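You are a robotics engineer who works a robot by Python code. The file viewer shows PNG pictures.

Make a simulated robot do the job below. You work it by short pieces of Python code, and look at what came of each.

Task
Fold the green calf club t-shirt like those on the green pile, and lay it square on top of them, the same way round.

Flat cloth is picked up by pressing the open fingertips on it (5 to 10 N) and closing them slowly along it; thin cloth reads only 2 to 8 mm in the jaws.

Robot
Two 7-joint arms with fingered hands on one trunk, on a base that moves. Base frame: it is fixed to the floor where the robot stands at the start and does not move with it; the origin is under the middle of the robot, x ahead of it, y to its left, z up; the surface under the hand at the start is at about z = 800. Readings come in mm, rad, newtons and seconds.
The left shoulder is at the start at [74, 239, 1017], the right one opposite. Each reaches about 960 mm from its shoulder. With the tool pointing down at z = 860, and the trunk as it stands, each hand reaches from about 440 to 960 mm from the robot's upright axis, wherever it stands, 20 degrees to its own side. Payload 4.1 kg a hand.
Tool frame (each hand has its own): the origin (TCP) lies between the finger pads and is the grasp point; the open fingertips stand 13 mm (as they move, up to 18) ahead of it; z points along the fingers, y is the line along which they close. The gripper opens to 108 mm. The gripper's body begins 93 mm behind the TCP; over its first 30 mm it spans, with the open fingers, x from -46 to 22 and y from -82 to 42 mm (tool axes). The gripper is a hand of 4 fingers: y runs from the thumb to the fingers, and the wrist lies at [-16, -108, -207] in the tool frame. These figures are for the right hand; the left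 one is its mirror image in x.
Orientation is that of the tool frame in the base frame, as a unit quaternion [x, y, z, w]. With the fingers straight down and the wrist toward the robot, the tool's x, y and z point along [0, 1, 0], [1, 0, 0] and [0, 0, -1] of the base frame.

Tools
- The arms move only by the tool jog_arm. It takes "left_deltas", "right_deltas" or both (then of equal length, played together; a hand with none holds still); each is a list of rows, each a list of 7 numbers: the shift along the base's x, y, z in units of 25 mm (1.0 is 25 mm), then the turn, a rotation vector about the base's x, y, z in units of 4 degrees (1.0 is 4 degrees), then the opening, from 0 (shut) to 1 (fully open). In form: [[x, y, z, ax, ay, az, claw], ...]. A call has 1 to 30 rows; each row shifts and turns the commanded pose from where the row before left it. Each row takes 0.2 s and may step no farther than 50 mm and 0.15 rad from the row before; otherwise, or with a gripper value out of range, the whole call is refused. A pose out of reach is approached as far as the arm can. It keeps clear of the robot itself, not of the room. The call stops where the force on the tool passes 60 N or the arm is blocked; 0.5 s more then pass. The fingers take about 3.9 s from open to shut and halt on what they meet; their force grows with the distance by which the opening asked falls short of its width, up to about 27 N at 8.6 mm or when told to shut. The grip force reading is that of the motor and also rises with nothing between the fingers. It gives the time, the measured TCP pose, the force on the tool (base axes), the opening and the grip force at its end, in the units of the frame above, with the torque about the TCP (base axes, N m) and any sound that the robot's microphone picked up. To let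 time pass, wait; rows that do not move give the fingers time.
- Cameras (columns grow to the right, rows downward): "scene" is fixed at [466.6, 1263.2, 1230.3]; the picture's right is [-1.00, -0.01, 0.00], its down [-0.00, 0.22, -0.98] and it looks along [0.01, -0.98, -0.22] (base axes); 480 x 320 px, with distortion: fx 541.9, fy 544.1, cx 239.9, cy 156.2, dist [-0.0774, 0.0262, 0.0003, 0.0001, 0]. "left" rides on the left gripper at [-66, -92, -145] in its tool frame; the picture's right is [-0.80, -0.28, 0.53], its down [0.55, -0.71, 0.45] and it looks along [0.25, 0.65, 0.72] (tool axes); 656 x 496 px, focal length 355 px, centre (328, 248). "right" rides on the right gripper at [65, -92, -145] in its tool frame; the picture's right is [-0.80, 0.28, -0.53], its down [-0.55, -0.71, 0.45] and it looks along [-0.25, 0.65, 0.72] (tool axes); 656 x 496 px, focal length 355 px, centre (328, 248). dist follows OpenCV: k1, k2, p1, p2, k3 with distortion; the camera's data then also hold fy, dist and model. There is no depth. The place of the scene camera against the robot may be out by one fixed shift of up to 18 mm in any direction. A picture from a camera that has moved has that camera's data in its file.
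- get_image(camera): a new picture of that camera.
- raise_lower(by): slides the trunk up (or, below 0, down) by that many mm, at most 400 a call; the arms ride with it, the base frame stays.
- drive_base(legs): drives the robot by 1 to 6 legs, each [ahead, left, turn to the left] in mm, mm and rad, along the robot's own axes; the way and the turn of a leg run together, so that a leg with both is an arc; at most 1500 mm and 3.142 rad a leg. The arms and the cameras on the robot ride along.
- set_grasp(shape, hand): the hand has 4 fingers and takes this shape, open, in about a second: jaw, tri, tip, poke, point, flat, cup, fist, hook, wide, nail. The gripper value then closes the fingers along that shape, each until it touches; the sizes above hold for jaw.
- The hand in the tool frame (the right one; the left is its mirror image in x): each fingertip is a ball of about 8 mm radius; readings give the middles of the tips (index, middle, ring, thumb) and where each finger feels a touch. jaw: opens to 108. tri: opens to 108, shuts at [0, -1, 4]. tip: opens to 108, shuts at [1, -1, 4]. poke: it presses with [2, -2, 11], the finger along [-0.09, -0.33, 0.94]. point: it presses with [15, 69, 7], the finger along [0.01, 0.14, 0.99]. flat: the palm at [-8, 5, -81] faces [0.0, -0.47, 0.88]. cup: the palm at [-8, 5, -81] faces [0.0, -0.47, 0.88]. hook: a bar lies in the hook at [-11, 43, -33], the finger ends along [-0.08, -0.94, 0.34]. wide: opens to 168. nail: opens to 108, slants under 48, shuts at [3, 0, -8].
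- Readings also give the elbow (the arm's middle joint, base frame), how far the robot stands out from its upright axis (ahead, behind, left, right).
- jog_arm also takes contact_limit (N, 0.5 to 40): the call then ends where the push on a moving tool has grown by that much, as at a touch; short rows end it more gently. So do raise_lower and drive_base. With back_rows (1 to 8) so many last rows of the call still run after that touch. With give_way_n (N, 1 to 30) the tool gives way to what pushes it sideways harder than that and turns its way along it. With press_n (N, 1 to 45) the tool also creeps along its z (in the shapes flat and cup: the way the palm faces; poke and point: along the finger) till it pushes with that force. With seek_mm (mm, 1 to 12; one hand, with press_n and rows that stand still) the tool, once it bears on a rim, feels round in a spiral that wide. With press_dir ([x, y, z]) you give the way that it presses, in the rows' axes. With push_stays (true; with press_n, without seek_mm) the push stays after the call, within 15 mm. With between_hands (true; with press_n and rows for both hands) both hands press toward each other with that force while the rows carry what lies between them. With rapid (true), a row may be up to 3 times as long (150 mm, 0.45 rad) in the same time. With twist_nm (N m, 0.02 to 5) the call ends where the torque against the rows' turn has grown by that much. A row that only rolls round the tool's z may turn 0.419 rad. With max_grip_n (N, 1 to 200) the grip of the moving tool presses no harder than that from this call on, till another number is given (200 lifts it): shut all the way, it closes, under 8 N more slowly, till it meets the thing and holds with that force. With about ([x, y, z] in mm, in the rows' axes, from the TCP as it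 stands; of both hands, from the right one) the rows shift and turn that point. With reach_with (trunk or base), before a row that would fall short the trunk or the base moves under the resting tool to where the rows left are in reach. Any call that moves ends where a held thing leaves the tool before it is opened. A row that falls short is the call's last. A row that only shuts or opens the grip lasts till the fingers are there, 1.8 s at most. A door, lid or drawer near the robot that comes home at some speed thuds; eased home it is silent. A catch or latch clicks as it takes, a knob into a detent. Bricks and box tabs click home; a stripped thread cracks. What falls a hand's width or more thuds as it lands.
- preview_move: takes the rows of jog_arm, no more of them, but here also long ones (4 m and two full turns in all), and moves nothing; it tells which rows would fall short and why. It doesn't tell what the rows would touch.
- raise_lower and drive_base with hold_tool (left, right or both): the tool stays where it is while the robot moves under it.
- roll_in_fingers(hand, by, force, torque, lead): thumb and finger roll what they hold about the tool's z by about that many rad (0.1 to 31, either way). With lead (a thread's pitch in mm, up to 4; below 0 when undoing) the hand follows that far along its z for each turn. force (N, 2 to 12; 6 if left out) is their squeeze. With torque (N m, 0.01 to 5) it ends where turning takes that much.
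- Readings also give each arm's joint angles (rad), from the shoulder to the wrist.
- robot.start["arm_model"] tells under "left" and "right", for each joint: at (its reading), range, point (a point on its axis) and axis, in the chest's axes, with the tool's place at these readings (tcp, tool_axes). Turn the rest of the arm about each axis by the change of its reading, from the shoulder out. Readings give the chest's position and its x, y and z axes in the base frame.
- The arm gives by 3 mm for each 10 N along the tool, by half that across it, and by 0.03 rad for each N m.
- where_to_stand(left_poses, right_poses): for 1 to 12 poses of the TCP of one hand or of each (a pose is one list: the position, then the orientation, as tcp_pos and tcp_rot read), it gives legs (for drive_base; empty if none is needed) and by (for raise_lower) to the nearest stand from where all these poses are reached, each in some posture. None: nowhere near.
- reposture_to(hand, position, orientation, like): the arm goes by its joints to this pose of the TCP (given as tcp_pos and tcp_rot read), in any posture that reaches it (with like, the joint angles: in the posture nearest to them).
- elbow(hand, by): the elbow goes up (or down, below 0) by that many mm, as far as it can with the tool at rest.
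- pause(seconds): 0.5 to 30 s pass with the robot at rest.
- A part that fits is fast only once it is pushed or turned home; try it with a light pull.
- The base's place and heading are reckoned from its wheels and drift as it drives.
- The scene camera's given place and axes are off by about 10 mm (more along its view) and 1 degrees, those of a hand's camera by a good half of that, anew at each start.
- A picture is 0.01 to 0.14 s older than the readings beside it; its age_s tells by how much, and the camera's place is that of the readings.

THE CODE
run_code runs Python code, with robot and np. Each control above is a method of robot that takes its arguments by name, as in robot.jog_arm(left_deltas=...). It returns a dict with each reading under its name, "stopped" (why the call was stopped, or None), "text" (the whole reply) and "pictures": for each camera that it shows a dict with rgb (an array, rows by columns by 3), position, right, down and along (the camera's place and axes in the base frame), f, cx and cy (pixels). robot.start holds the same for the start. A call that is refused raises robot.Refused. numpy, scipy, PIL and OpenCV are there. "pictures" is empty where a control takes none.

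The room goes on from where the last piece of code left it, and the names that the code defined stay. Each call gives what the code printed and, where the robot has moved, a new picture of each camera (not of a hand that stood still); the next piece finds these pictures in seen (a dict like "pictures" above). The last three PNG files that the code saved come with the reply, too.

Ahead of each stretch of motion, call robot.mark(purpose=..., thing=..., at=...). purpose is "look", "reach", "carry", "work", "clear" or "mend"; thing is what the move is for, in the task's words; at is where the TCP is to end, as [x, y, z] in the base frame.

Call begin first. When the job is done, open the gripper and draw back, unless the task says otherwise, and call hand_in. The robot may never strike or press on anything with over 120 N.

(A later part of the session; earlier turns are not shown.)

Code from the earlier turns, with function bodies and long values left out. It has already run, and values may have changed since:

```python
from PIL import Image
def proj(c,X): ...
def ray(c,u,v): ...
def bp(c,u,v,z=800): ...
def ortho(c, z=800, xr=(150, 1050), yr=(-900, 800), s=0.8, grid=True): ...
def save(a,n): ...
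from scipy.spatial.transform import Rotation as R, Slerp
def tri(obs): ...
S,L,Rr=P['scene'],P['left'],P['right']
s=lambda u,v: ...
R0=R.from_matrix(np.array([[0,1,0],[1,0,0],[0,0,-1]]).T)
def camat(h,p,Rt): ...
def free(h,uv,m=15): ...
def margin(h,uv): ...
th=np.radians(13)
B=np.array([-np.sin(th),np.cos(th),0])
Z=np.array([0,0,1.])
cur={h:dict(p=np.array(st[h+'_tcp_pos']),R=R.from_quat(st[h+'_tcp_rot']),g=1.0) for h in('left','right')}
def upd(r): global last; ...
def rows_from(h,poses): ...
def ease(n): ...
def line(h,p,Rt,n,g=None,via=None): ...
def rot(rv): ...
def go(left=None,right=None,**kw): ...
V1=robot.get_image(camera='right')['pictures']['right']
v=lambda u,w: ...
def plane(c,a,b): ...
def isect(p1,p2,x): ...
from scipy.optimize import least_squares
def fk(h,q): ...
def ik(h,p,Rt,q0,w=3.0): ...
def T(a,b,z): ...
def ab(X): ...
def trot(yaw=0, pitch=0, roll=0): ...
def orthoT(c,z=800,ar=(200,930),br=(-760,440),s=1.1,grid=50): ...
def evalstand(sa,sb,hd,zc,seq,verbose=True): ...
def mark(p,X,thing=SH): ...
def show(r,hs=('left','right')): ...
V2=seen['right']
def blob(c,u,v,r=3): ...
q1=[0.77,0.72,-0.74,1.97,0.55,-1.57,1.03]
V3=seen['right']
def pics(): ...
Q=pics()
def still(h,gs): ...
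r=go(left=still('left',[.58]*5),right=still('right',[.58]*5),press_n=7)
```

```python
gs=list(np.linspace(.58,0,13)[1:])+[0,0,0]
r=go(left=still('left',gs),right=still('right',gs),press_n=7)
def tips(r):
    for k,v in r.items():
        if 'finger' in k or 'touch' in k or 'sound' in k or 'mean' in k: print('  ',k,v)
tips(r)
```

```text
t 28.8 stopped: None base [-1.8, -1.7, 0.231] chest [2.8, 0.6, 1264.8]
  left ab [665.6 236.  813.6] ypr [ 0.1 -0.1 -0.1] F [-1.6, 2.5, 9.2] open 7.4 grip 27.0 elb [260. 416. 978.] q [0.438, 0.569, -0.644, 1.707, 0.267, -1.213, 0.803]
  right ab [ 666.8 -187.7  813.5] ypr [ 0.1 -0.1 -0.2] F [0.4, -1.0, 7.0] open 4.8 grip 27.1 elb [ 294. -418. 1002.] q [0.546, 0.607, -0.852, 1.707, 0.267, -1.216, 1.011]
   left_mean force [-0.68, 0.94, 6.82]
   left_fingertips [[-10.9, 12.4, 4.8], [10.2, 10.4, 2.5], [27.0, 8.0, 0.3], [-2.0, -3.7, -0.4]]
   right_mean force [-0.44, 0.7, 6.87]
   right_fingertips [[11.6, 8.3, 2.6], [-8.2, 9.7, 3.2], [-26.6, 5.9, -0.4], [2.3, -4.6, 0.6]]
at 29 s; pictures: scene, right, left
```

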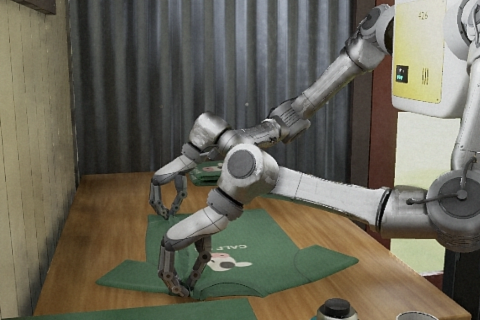

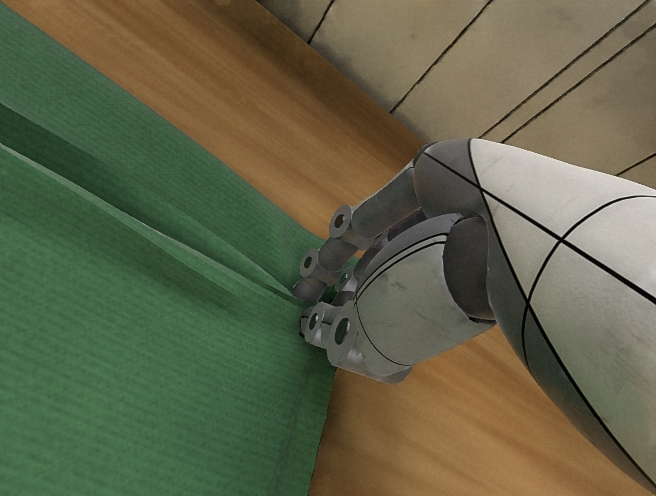

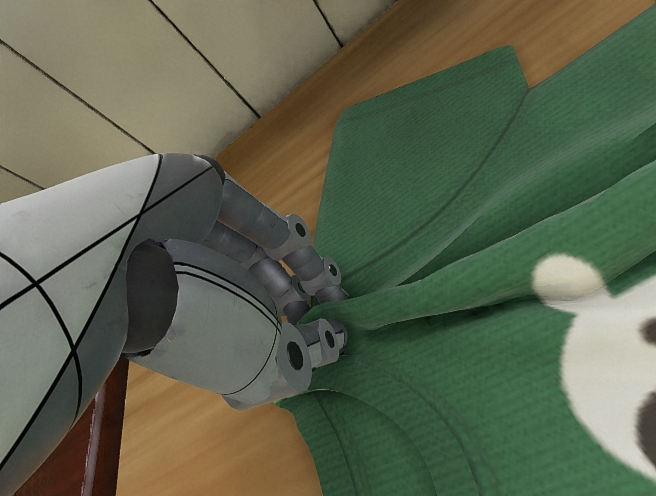

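```python
mark('work',T(775,237,1200))
r=go(left=line('left',T(680,237,950),trot(),8),right=line('right',T(681,-188,950),trot(),8)); tips(r)
Q=pics(); Image.fromarray(Q['scene']['rgb']).resize((1440,960),Image.LANCZOS).save('s.png')
```

```text
t 31.3 stopped: None base [-1.8, -1.7, 0.231] chest [5.3, 1.3, 1265.1]
  left ab [680.  236.7 946.5] ypr [ 0.1  0.2 -0.1] F [-0.6, -1.7, 0.0] open 4.9 grip 26.8 elb [ 307.  429. 1023.] q [0.588, 0.63, -0.541, 1.887, 0.435, -1.504, 0.785]
  right ab [ 680.8 -188.1  945.6] ypr [ 0.1  0.2 -0.3] F [-0.6, 1.1, -0.6] open 0.0 grip 27.1 elb [ 337. -431. 1054.] q [0.698, 0.677, -0.745, 1.892, 0.459, -1.482, 0.981]
   left_fingertips [[-2.0, 13.6, 4.5], [10.3, 7.7, 3.7], [26.5, 4.8, -0.7], [-2.0, -1.5, 0.1]]
   right_fingertips [[10.8, 10.4, 5.9], [-10.3, 8.0, 4.4], [-26.9, 3.4, 0.7], [2.1, -2.4, 1.1]]
at 32 s; pictures: scene, right, left, s.png
```

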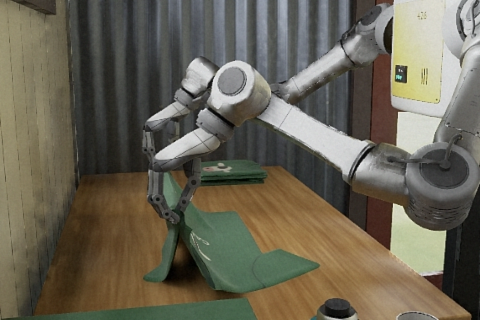

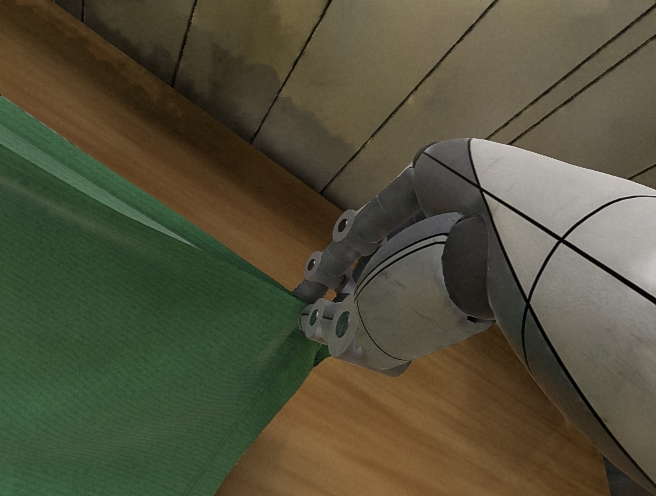

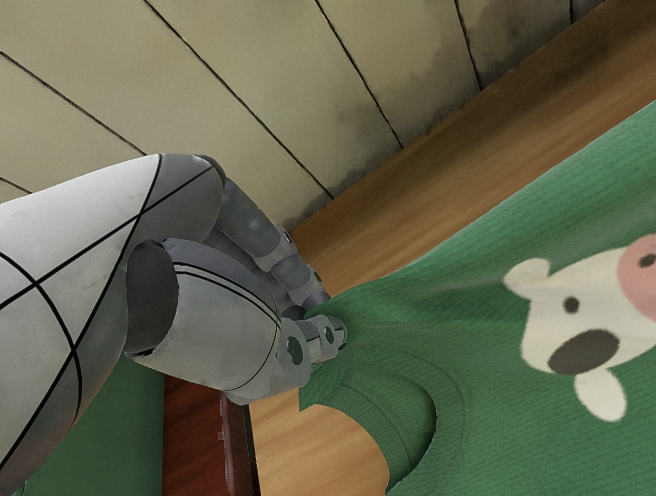

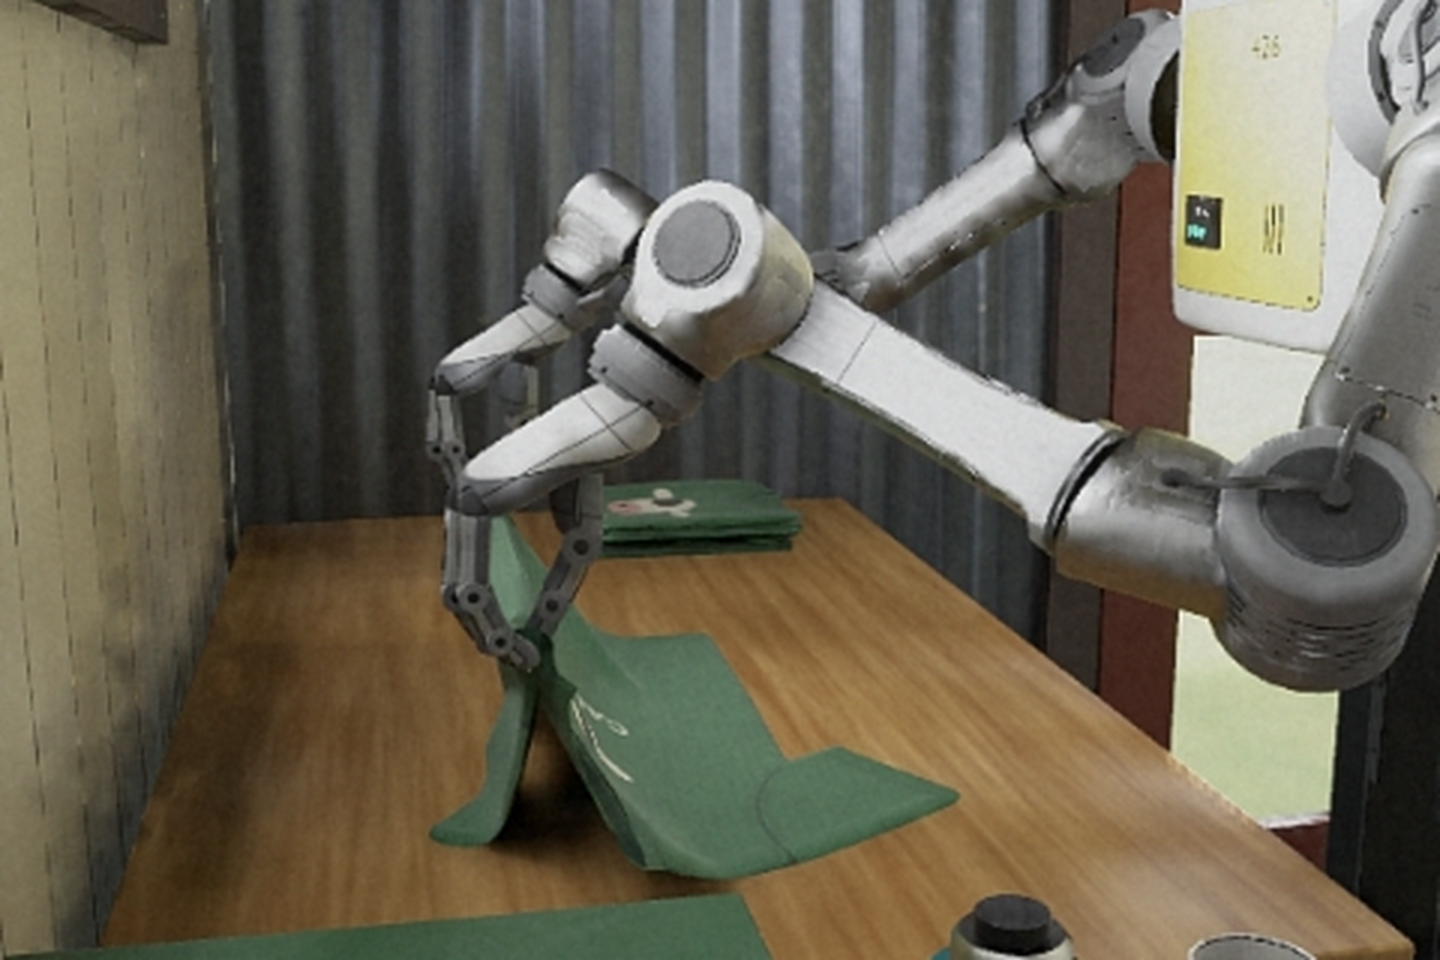

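```python
r=go(left=line('left',T(770,237,1200),trot(),16,via=T(700,237,1120)),right=line('right',T(771,-188,1200),trot(),16,via=T(701,-188,1120))); tips(r)
def big(c,n='s.png',box=None,k=3):
    im=Image.fromarray(c['rgb']); im=im.crop(box) if box else im; im.resize((im.width*k,im.height*k),Image.LANCZOS).save(n)
Q=pics(); big(Q['scene'])
```

```text
t 35.9 stopped: None base [-1.8, -1.7, 0.231] chest [6.5, 1.6, 1265.0]
  left ab [ 769.9  236.2 1199.7] ypr [ 0.1  0.2 -0.1] F [-0.6, 1.2, -1.7] open 4.4 grip 27.2 elb [ 431.  388. 1191.] q [1.134, 0.653, -0.431, 1.592, 0.733, -1.765, 0.67]
  right ab [ 770.9 -188.  1199.4] ypr [-0.   0.1  0.2] F [0.3, 1.1, -0.6] open 0.0 grip 26.7 elb [ 439. -384. 1214.] q [1.204, 0.672, -0.586, 1.602, 0.803, -1.714, 0.812]
   left_fingertips [[-2.0, 13.6, 4.5], [10.3, 7.7, 3.7], [26.5, 4.8, -0.7], [-1.8, -2.0, 1.3]]
   right_fingertips [[10.8, 10.4, 5.9], [-10.3, 8.0, 4.4], [-27.2, 3.0, 0.8], [2.1, -2.4, 1.1]]
at 36 s; pictures: scene, right, left, s.png
```

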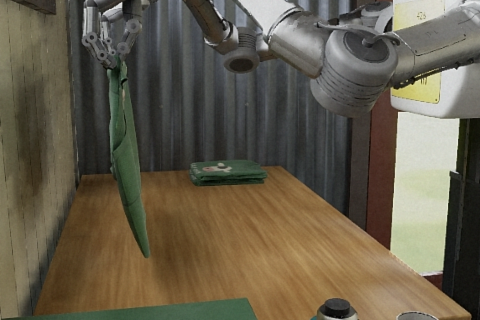

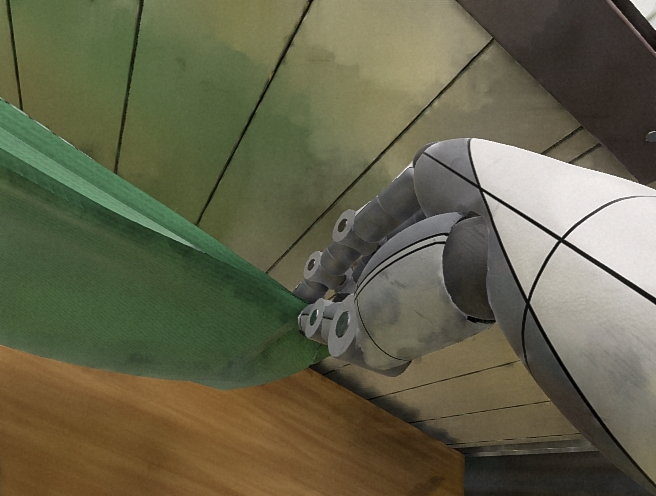

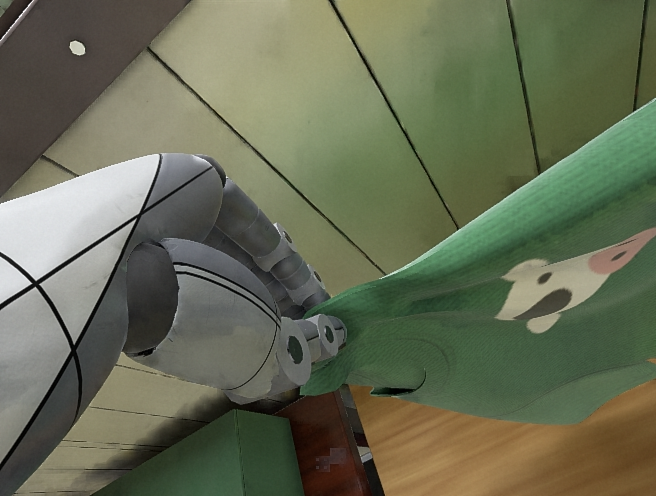

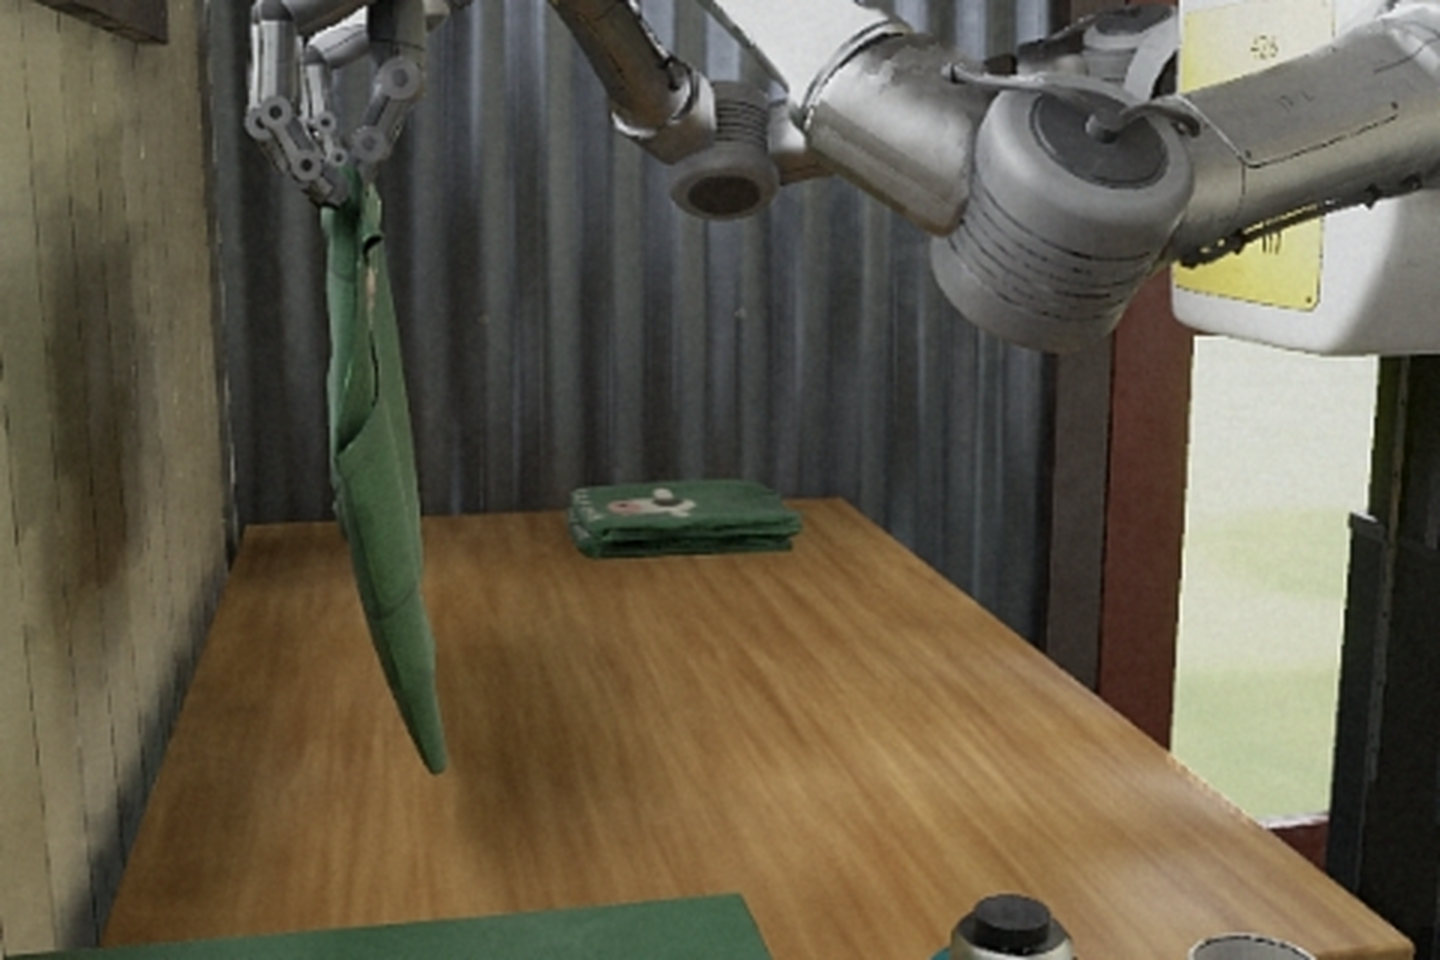

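```python
obs=[((402,651),T(750,-212,803)),((817,626),T(380,-216,803)),((405,790),T(751,83,803)),((342,780),T(791,66,803)),((243,849),T(848,167,803)),((457,889),T(722,246,803)),((838,890),T(508,290,803)),((968,845),T(409,246,803)),((1106,776),T(283,165,803)),((975,731),T(340,64,803)),((243,527),T(913,-732,800)),((838,497),T(220,-742,800)),
 ((634,586),np.array([475.8+61.5,478.5,1019-12])),((897,583),np.array([475.8-60.4,478.5+7.6,1019-11])),((603,319),np.array([677.9-60.5,-103.8-7.6,1082.2-11])),((456,322),np.array([677.9+61,-103.8,1082.2-12]))]
def adj(c,x):
    d=dict(c); Rr_=R.from_rotvec(x[3:6]); d['position']=S['position']+x[:3]
    for k in('right','down','along'): d[k]=Rr_.apply(S[k])
    return d
uvs=np.array([o[0] for o in obs])/3-.33; Xs=np.array([o[1] for o in obs])
f=lambda x:np.r_[(proj(adj(S,x),Xs)[0]-uvs).ravel(),x[:3]/20,x[3:]/0.03]
o=least_squares(f,np.zeros(6)); XS=o.x; print(XS[:3].round(1),np.degrees(XS[3:]).round(2),o.fun[:-6].round(1))
def pics():
    q={k:robot.get_image(camera=k)['pictures'][k] for k in('left','right','scene')}; q['scene']=adj(q['scene'],XS); return q
Q=pics(); SC=Q['scene']
def onb(c,u,v,b):
    d=ray(c,u,v); return ab(c['position']+d*(b-B@c['position'])/(B@d))
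print('tip',onb(SC,437/3,772/3,165).round(),'pinch',onb(SC,350/3,200/3,236).round())
for uv in [(585,558),(792,550)]: print('pile base',ab(bp(SC,uv[0]/3,uv[1]/3)).round())
for uv in [(620,532),(700,525),(800,516)]: print('pile top edge',onb(SC,uv[0]/3,uv[1]/3,-490).round())
big(SC,box=(180,150,280,195),k=14)
```

```text
[14.4 -1.9 -8.2] [-1.31  0.29  0.63] [-1.2 -0.   1.9  0.  -0.7 -1.8  0.1 -0.4  0.4 -0.5  0.6 -0.1  0.4  0.3
  2.4 -0.1  0.9  1.   0.6  0.7  1.3 -1.5 -0.8  0.   2.  -1.2 -3.7  1.4
 -2.8  1.3 -1.7  0.7]
tip [730. 165. 842.] pinch [ 767.  236. 1191.]
pile base [ 555. -501.  800.]
pile base [ 336. -494.  800.]
pile top edge [ 520. -490.  829.]
pile top edge [ 436. -490.  832.]
pile top edge [ 329. -490.  837.]
at 37 s; pictures: s.png
```

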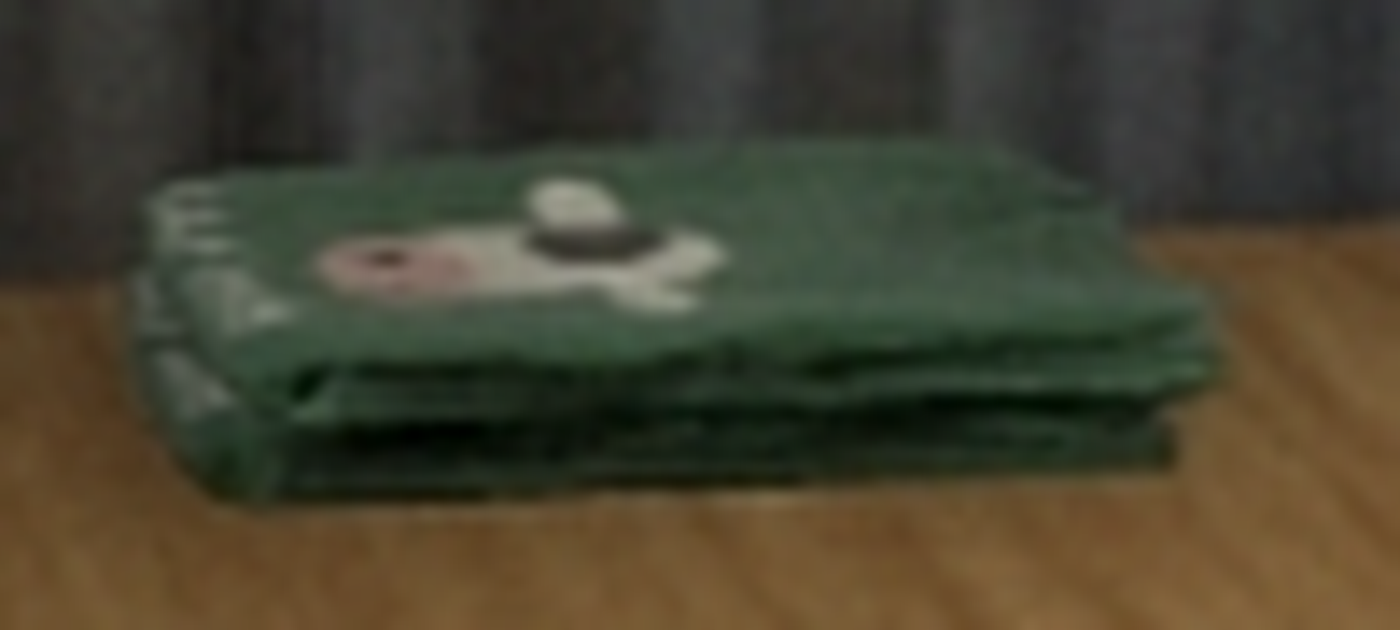

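```python
from scipy.interpolate import CubicSpline, PchipInterpolator
def path(h,wps,n,g=None,eased=True):
    # wps: list of (a,b,z,yaw,pitch[,roll]); begins at the present pose
    e=(R.from_rotvec(-Z*th)*cur[h]['R']*R0.inv()).as_euler('ZYX',degrees=True)
    W=np.array([[*ab(cur[h]['p']),*e]]+[list(w)+[0]*(6-len(w)) for w in wps],float)
    d=np.r_[0,np.cumsum(np.linalg.norm(np.diff(W[:,:3],axis=0),axis=1)+1.0*np.linalg.norm(np.diff(W[:,3:],axis=0),axis=1)+1e-3)]; d/=d[-1]
    f=PchipInterpolator(d,W); ts=ease(n) if eased else np.arange(1,n+1)/n
    gs=[cur[h]['g']]*n if g is None else ([g]*n if np.isscalar(g) else list(g))
    return [(T(*w[:3]),trot(*w[3:]),gg) for w,gg in zip(f(np.minimum(ts,1)),gs)]
wp=[(802,1178,0),(790,1155,0),(730,1125,0),(670,1085,-4)]
pl=path('left',[(a,237,z,0,p) for a,z,p in wp],12); pr=path('right',[(a+1,-188,z,0,p) for a,z,p in wp],12)
mark('work',T(400,237,822))
r=go(left=pl,right=pr)
Q=pics(); big(Q['scene'])
```

```text
t 40.0 stopped: None base [-1.8, -1.7, 0.231] chest [5.2, 1.4, 1264.8]
  left ab [ 670.1  237.5 1085.1] ypr [-0.4 -4.   0.1] F [1.9, 0.7, -0.8] open 4.6 grip 27.0 elb [ 348.  441. 1078.] q [0.745, 0.7, -0.436, 2.061, 0.571, -1.737, 0.82]
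  right ab [ 671.2 -187.9 1085.9] ypr [-0.2 -4.  -0. ] F [-0.4, 1.1, -0.9] open 0.0 grip 26.3 elb [ 371. -440. 1111.] q [0.852, 0.74, -0.625, 2.068, 0.599, -1.709, 1.011]
at 40 s; pictures: scene, right, left, s.png
```

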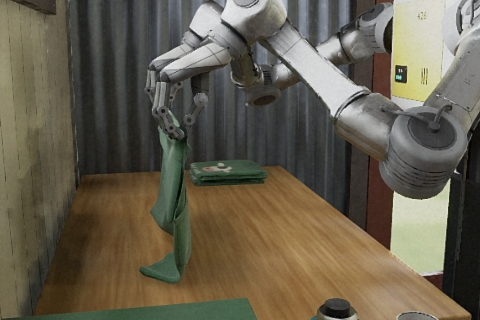

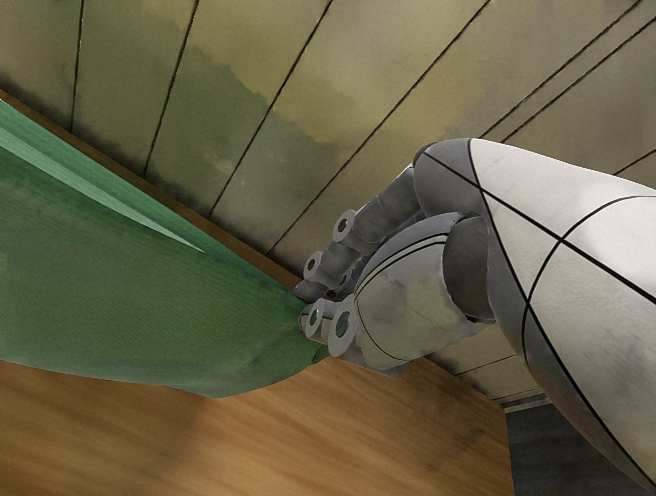

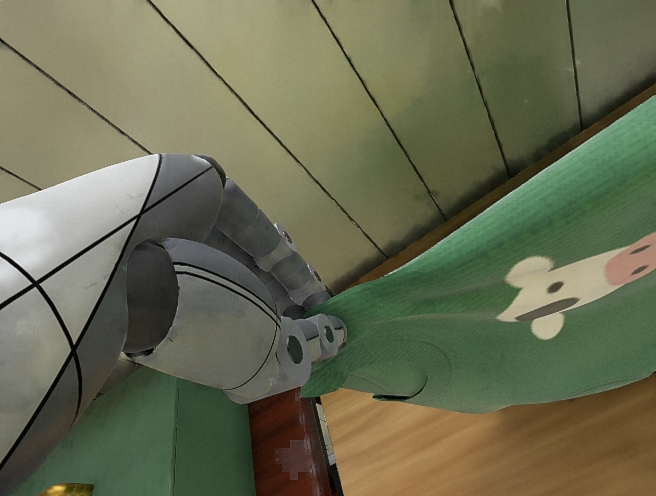

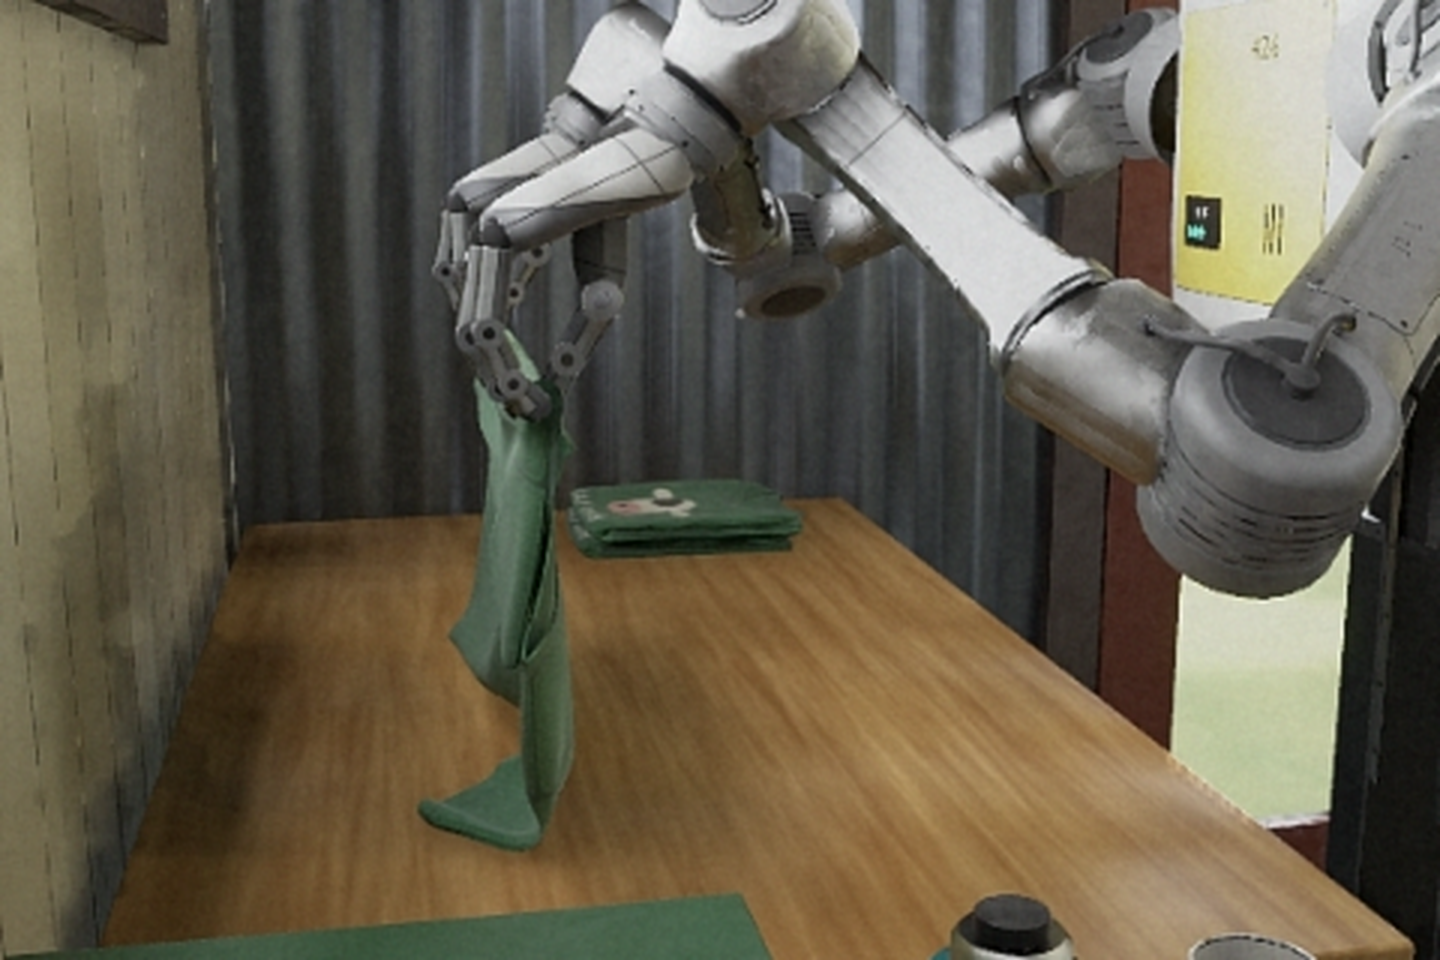

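```python
wp=[(605,1048,-8),(520,970,-14),(440,880,-20),(385,826,-22)]
pl=path('left',[(a,237,z,0,p) for a,z,p in wp],20); pr=path('right',[(a+1,-188,z,0,p) for a,z,p in wp],20)
def pv(left=None,right=None):
    a={}
    if left is not None: a['left_deltas']=rows_from('left',left)
    if right is not None: a['right_deltas']=rows_from('right',right)
    t=robot.preview_move(**a)['text']; print(t); return t.startswith('every row')
if pv(pl,pr):
    mark('work',T(385,237,826))
    r=go(left=pl,right=pr)
    Q=pics(); big(Q['scene'])
```

```text
every row is in reach
left fingertips at the last pose, as now bent (base frame): [[335.0, 318.0, 827.0], [327.0, 329.0, 826.0], [320.0, 345.0, 828.0], [320.0, 315.0, 824.0]]
right fingertips at the last pose, as now bent (base frame): [[426.0, -83.0, 825.0], [429.0, -104.0, 825.0], [426.0, -122.0, 825.0], [416.0, -95.0, 824.0]]
t 46.4 stopped: None base [-1.8, -1.7, 0.231] chest [1.0, 0.2, 1264.7]
  left ab [383.8 236.5 826. ] ypr [ -0.  -22.1   0. ] F [2.7, -0.7, -0.3] open 4.4 grip 27.1 elb [-63. 452. 972.] q [-0.412, 0.661, -0.696, 2.278, -0.689, -0.888, 1.136]
  right ab [ 385.4 -188.3  826.1] ypr [ -0.1 -21.8  -0. ] F [-1.1, 2.0, 0.1] open 0.0 grip 26.0 elb [  43. -494.  979.] q [-0.115, 0.801, -1.087, 2.272, -0.778, -1.199, 1.433]
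at 46 s; pictures: scene, right, left, s.png
```

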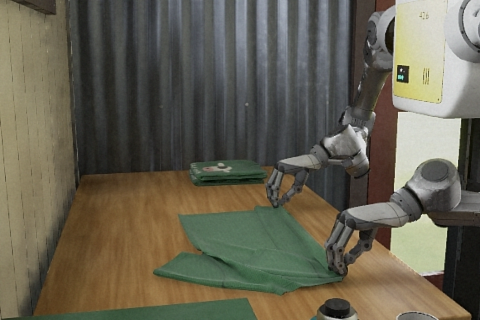

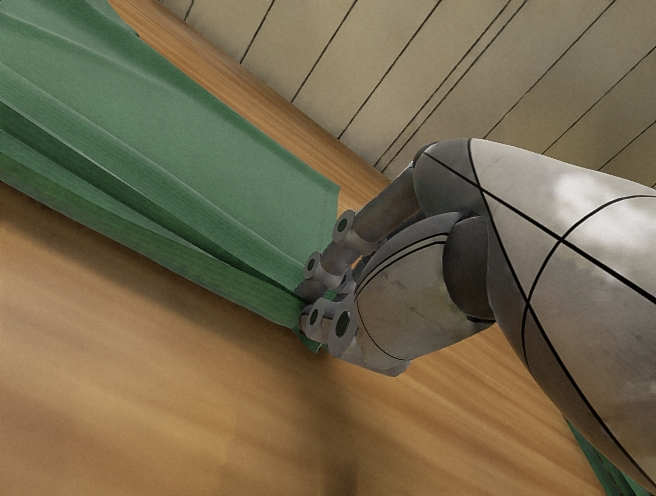

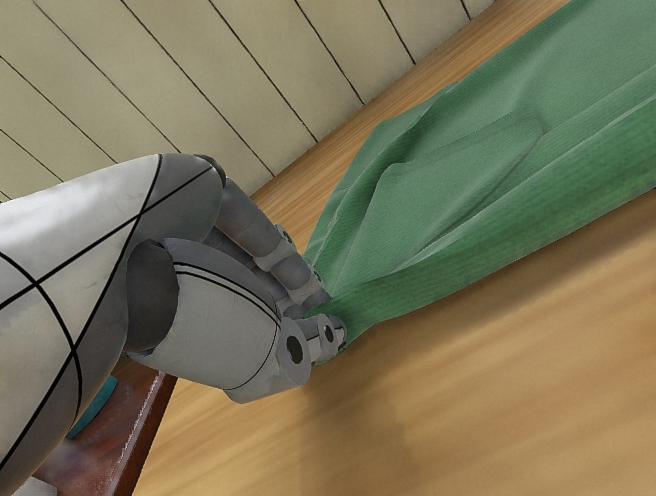

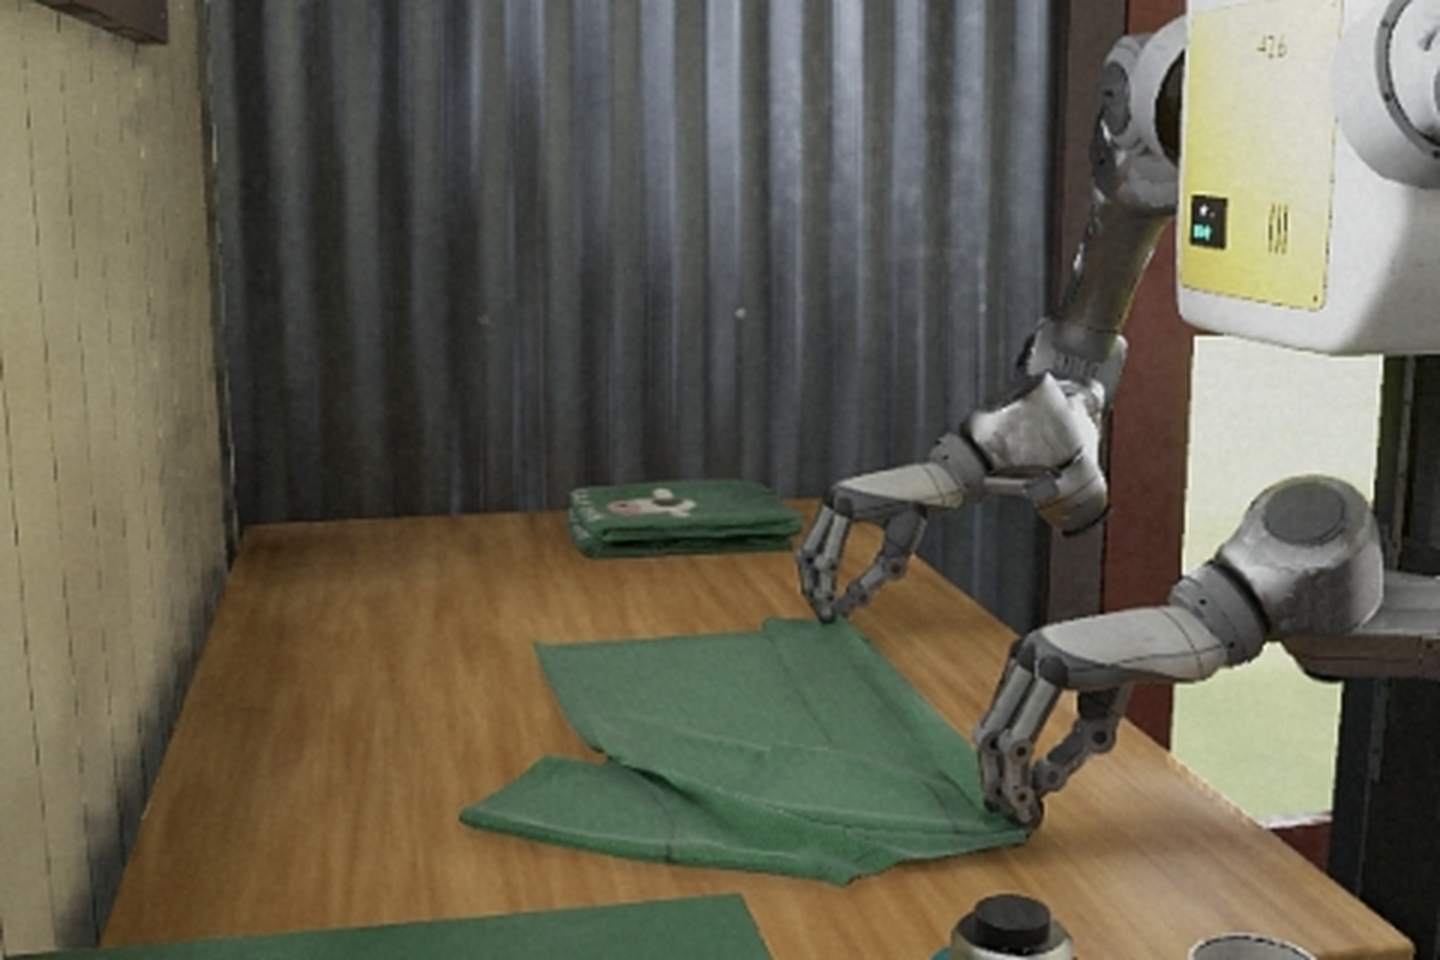

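```python
save(orthoT(Q['scene'],z=804,ar=(300,850),br=(-280,360),s=2),'o.png')
big(Q['scene'],box=(140,190,360,310),k=6)
big(Q['left'],'l.png',k=2)
```

```text
at 46 s; pictures: o.png, s.png, l.png
```

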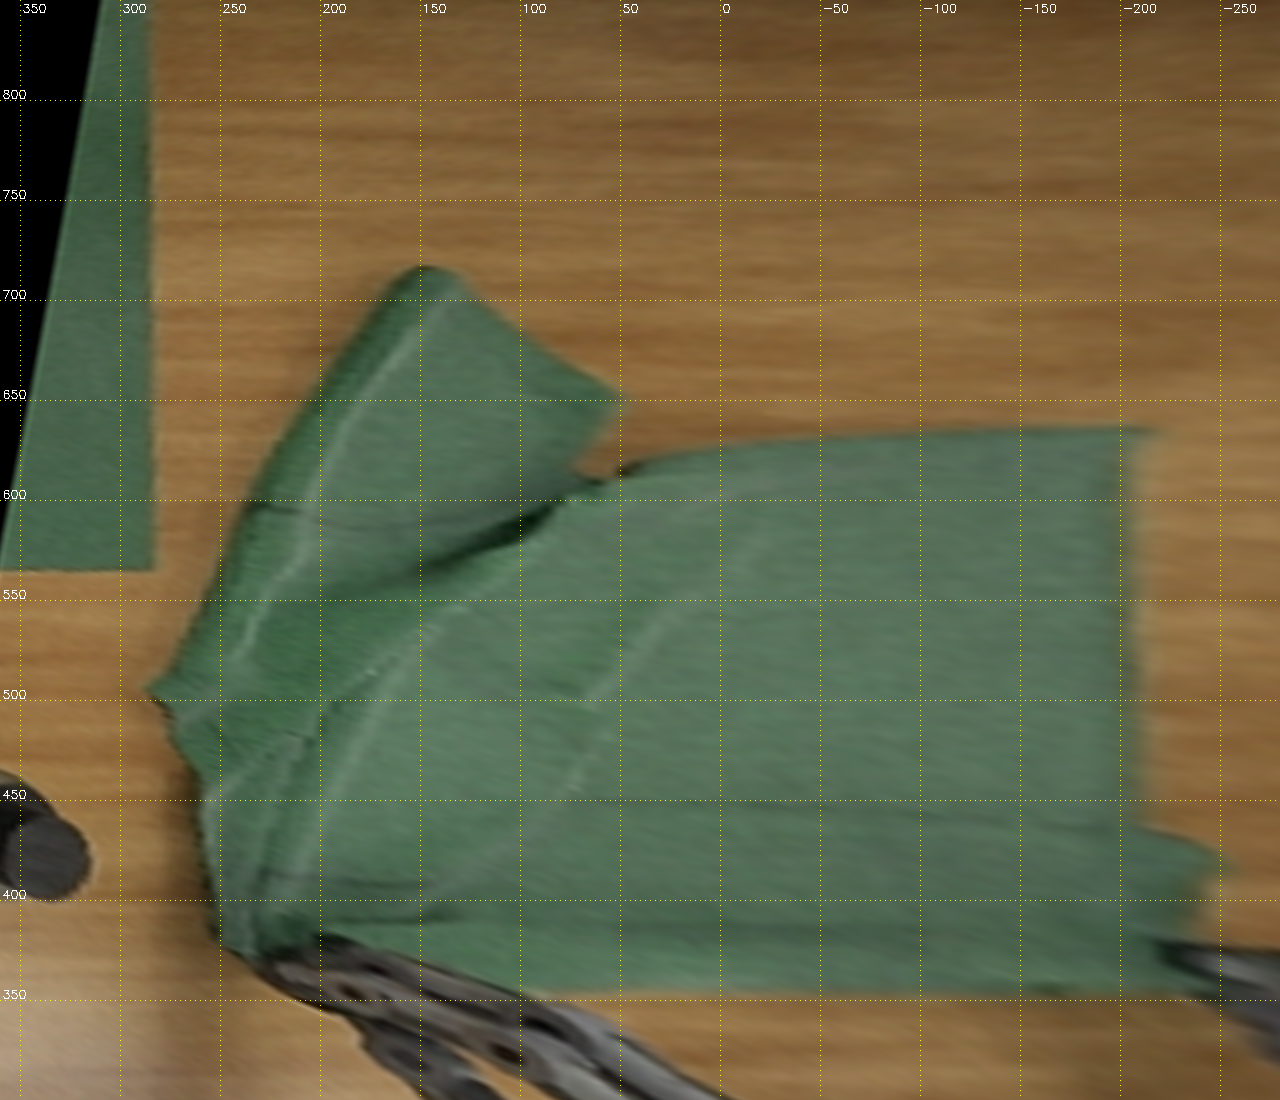

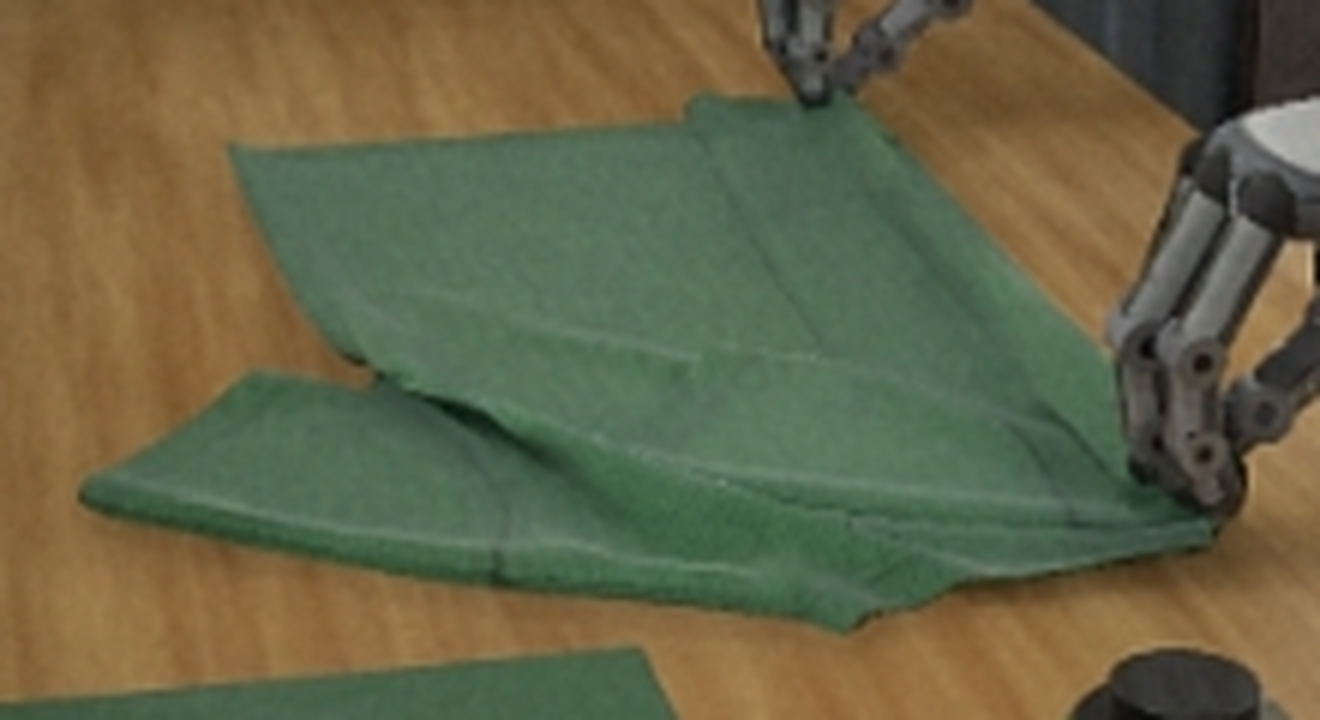

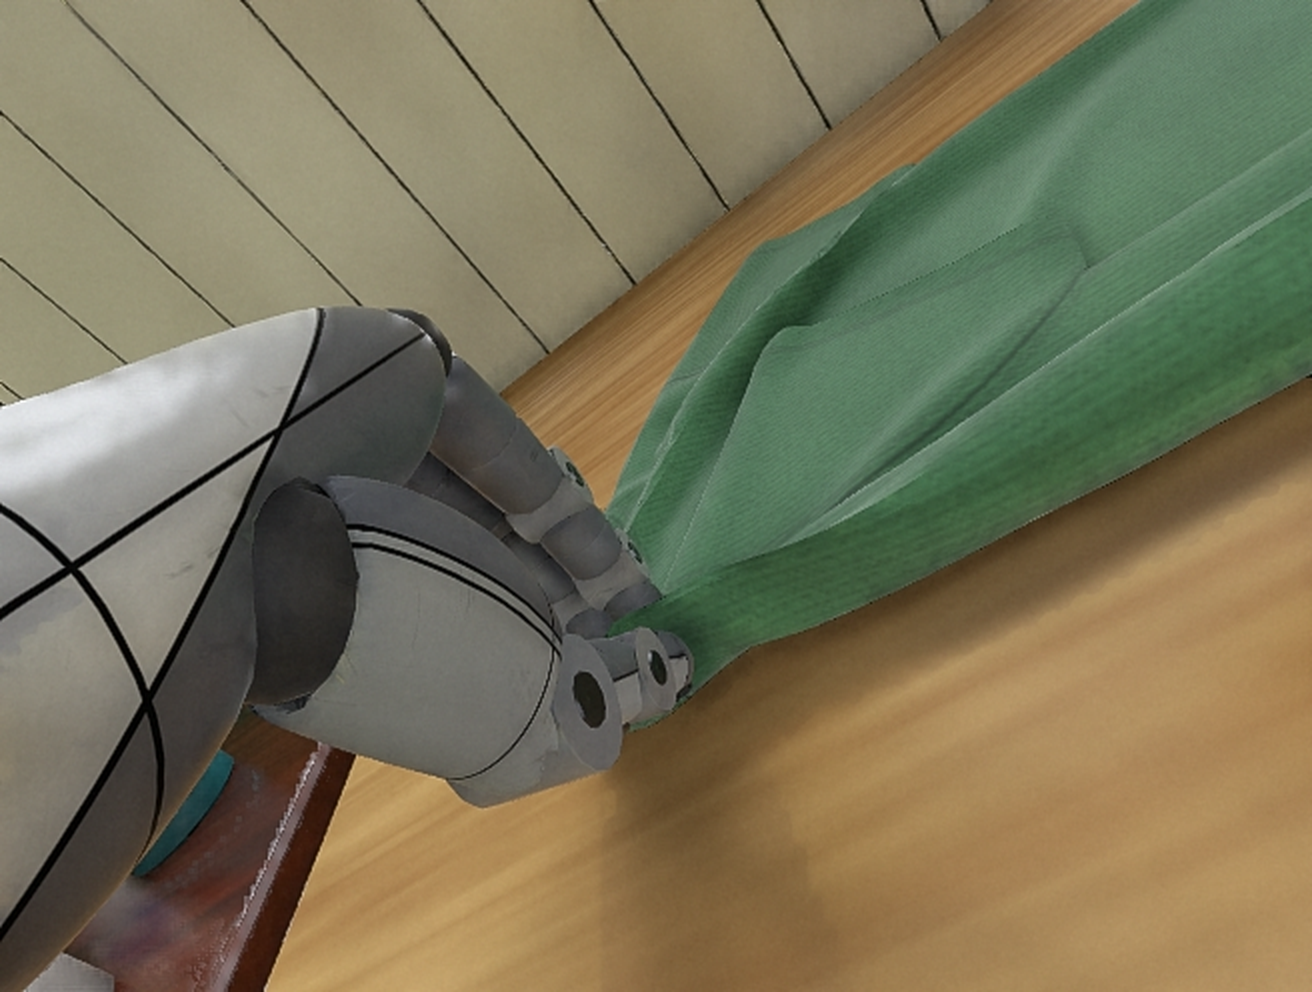

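```python
mark('clear',T(400,237,960))
gs=[.12,.25,.38,.45,.45]
r=go(left=path('left',[(383,237,824,0,-22)],5,g=gs),right=path('right',[(384,-188,824,0,-22)],5,g=gs))
Q=pics(); big(Q['scene'],box=(140,190,360,310),k=6)
```

```text
t 49.5 stopped: None base [-1.8, -1.7, 0.231] chest [0.8, 0.2, 1264.8]
  left ab [383.6 237.9 825.5] ypr [  0.2 -22.1  -0. ] F [3.0, 0.0, 1.0] open 48.3 grip 0.1 elb [-64. 452. 973.] q [-0.414, 0.663, -0.693, 2.276, -0.686, -0.883, 1.138]
  right ab [ 384.4 -188.2  825.7] ypr [ -0.1 -22.2  -0.1] F [0.7, 1.3, 4.1] open 47.7 grip 0.0 elb [  41. -494.  979.] q [-0.12, 0.799, -1.087, 2.267, -0.792, -1.194, 1.436]
at 50 s; pictures: scene, right, left, s.png
```

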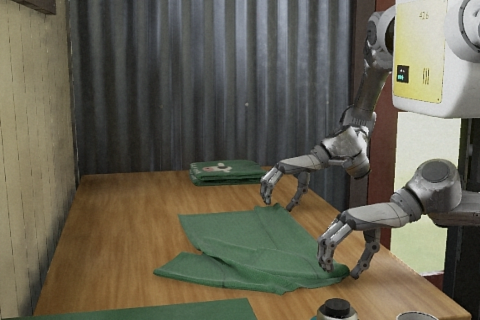

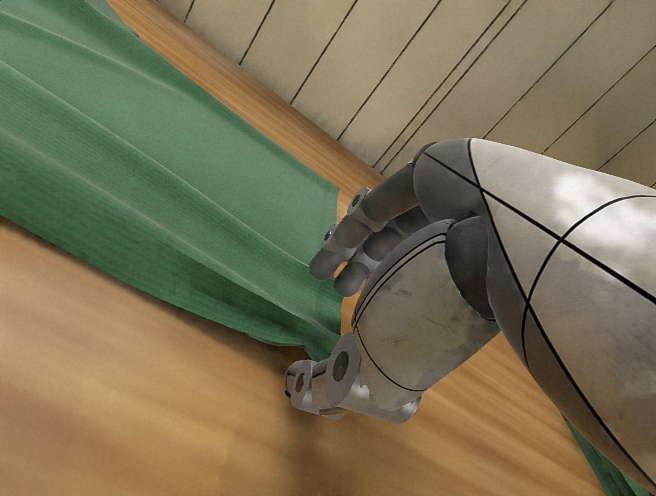

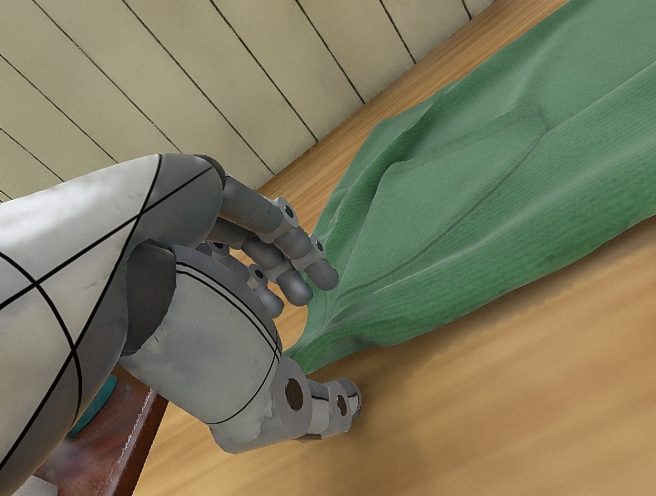

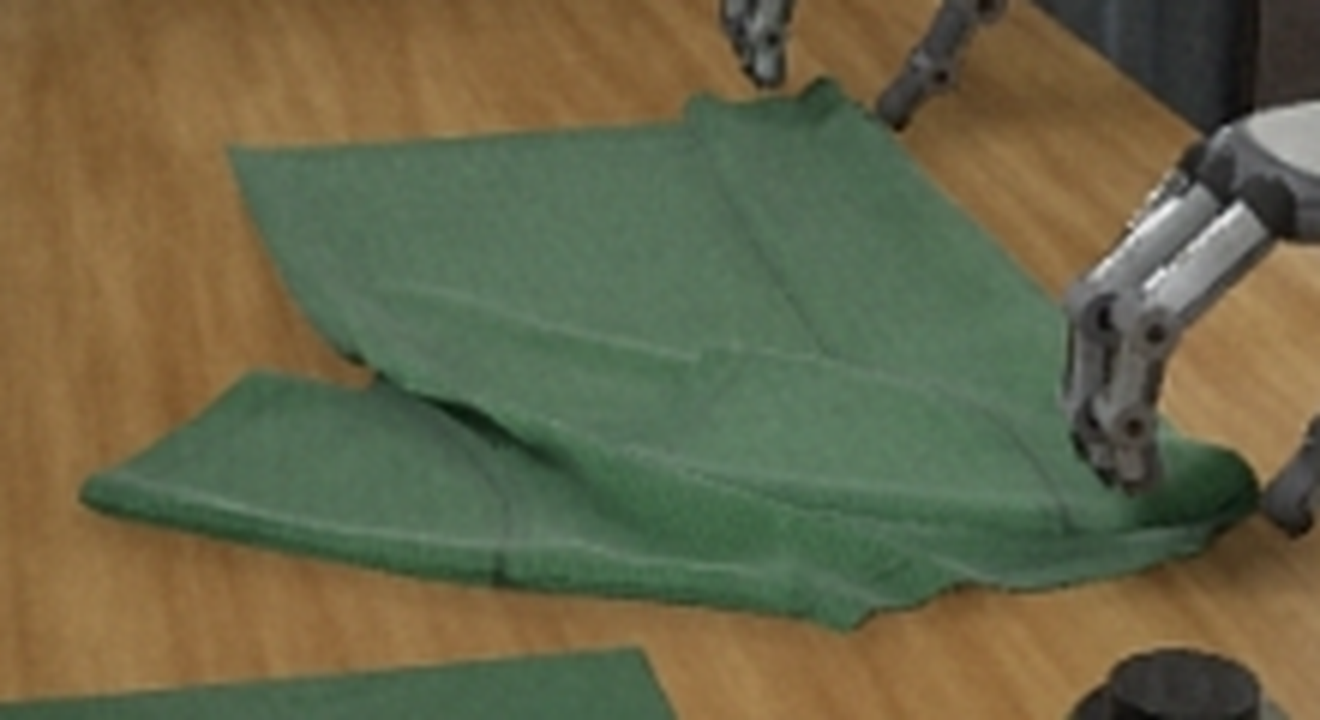

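```python
mark('clear',T(450,237,1000))
r=go(left=path('left',[(380,240,870,0,-20),(440,237,1000,0,0)],9,g=0.45),right=path('right',[(381,-190,870,0,-20),(440,-188,1000,0,0)],9,g=0.45))
Q=pics()
save(orthoT(Q['left'],z=804,ar=(300,780),br=(-280,340),s=2),'ol.png'); save(orthoT(Q['right'],z=804,ar=(300,780),br=(-280,340),s=2),'or.png'); big(Q['scene'],box=(140,190,380,310),k=6)
```

```text
t 51.4 stopped: None base [-1.8, -1.7, 0.231] chest [0.8, 0.7, 1265.7]
  left ab [381.5 239.9 889.7] ypr [ -0.  -18.1  -0. ] F [-0.6, 1.1, 1.2] open 48.5 grip 0.1 elb [-10. 497. 992.] q [-0.278, 0.805, -0.778, 2.508, -0.508, -1.189, 1.103]
  right ab [ 383.8 -188.7  894.5] ypr [  0.3 -17.6   0.2] F [-0.2, 1.6, -0.4] open 48.6 grip 0.1 elb [ -13. -415.  934.] q [-0.265, 0.541, -0.801, 2.508, -0.545, -1.295, 0.876]
at 51 s; pictures: scene, right, left, ol.png, or.png, s.png
```

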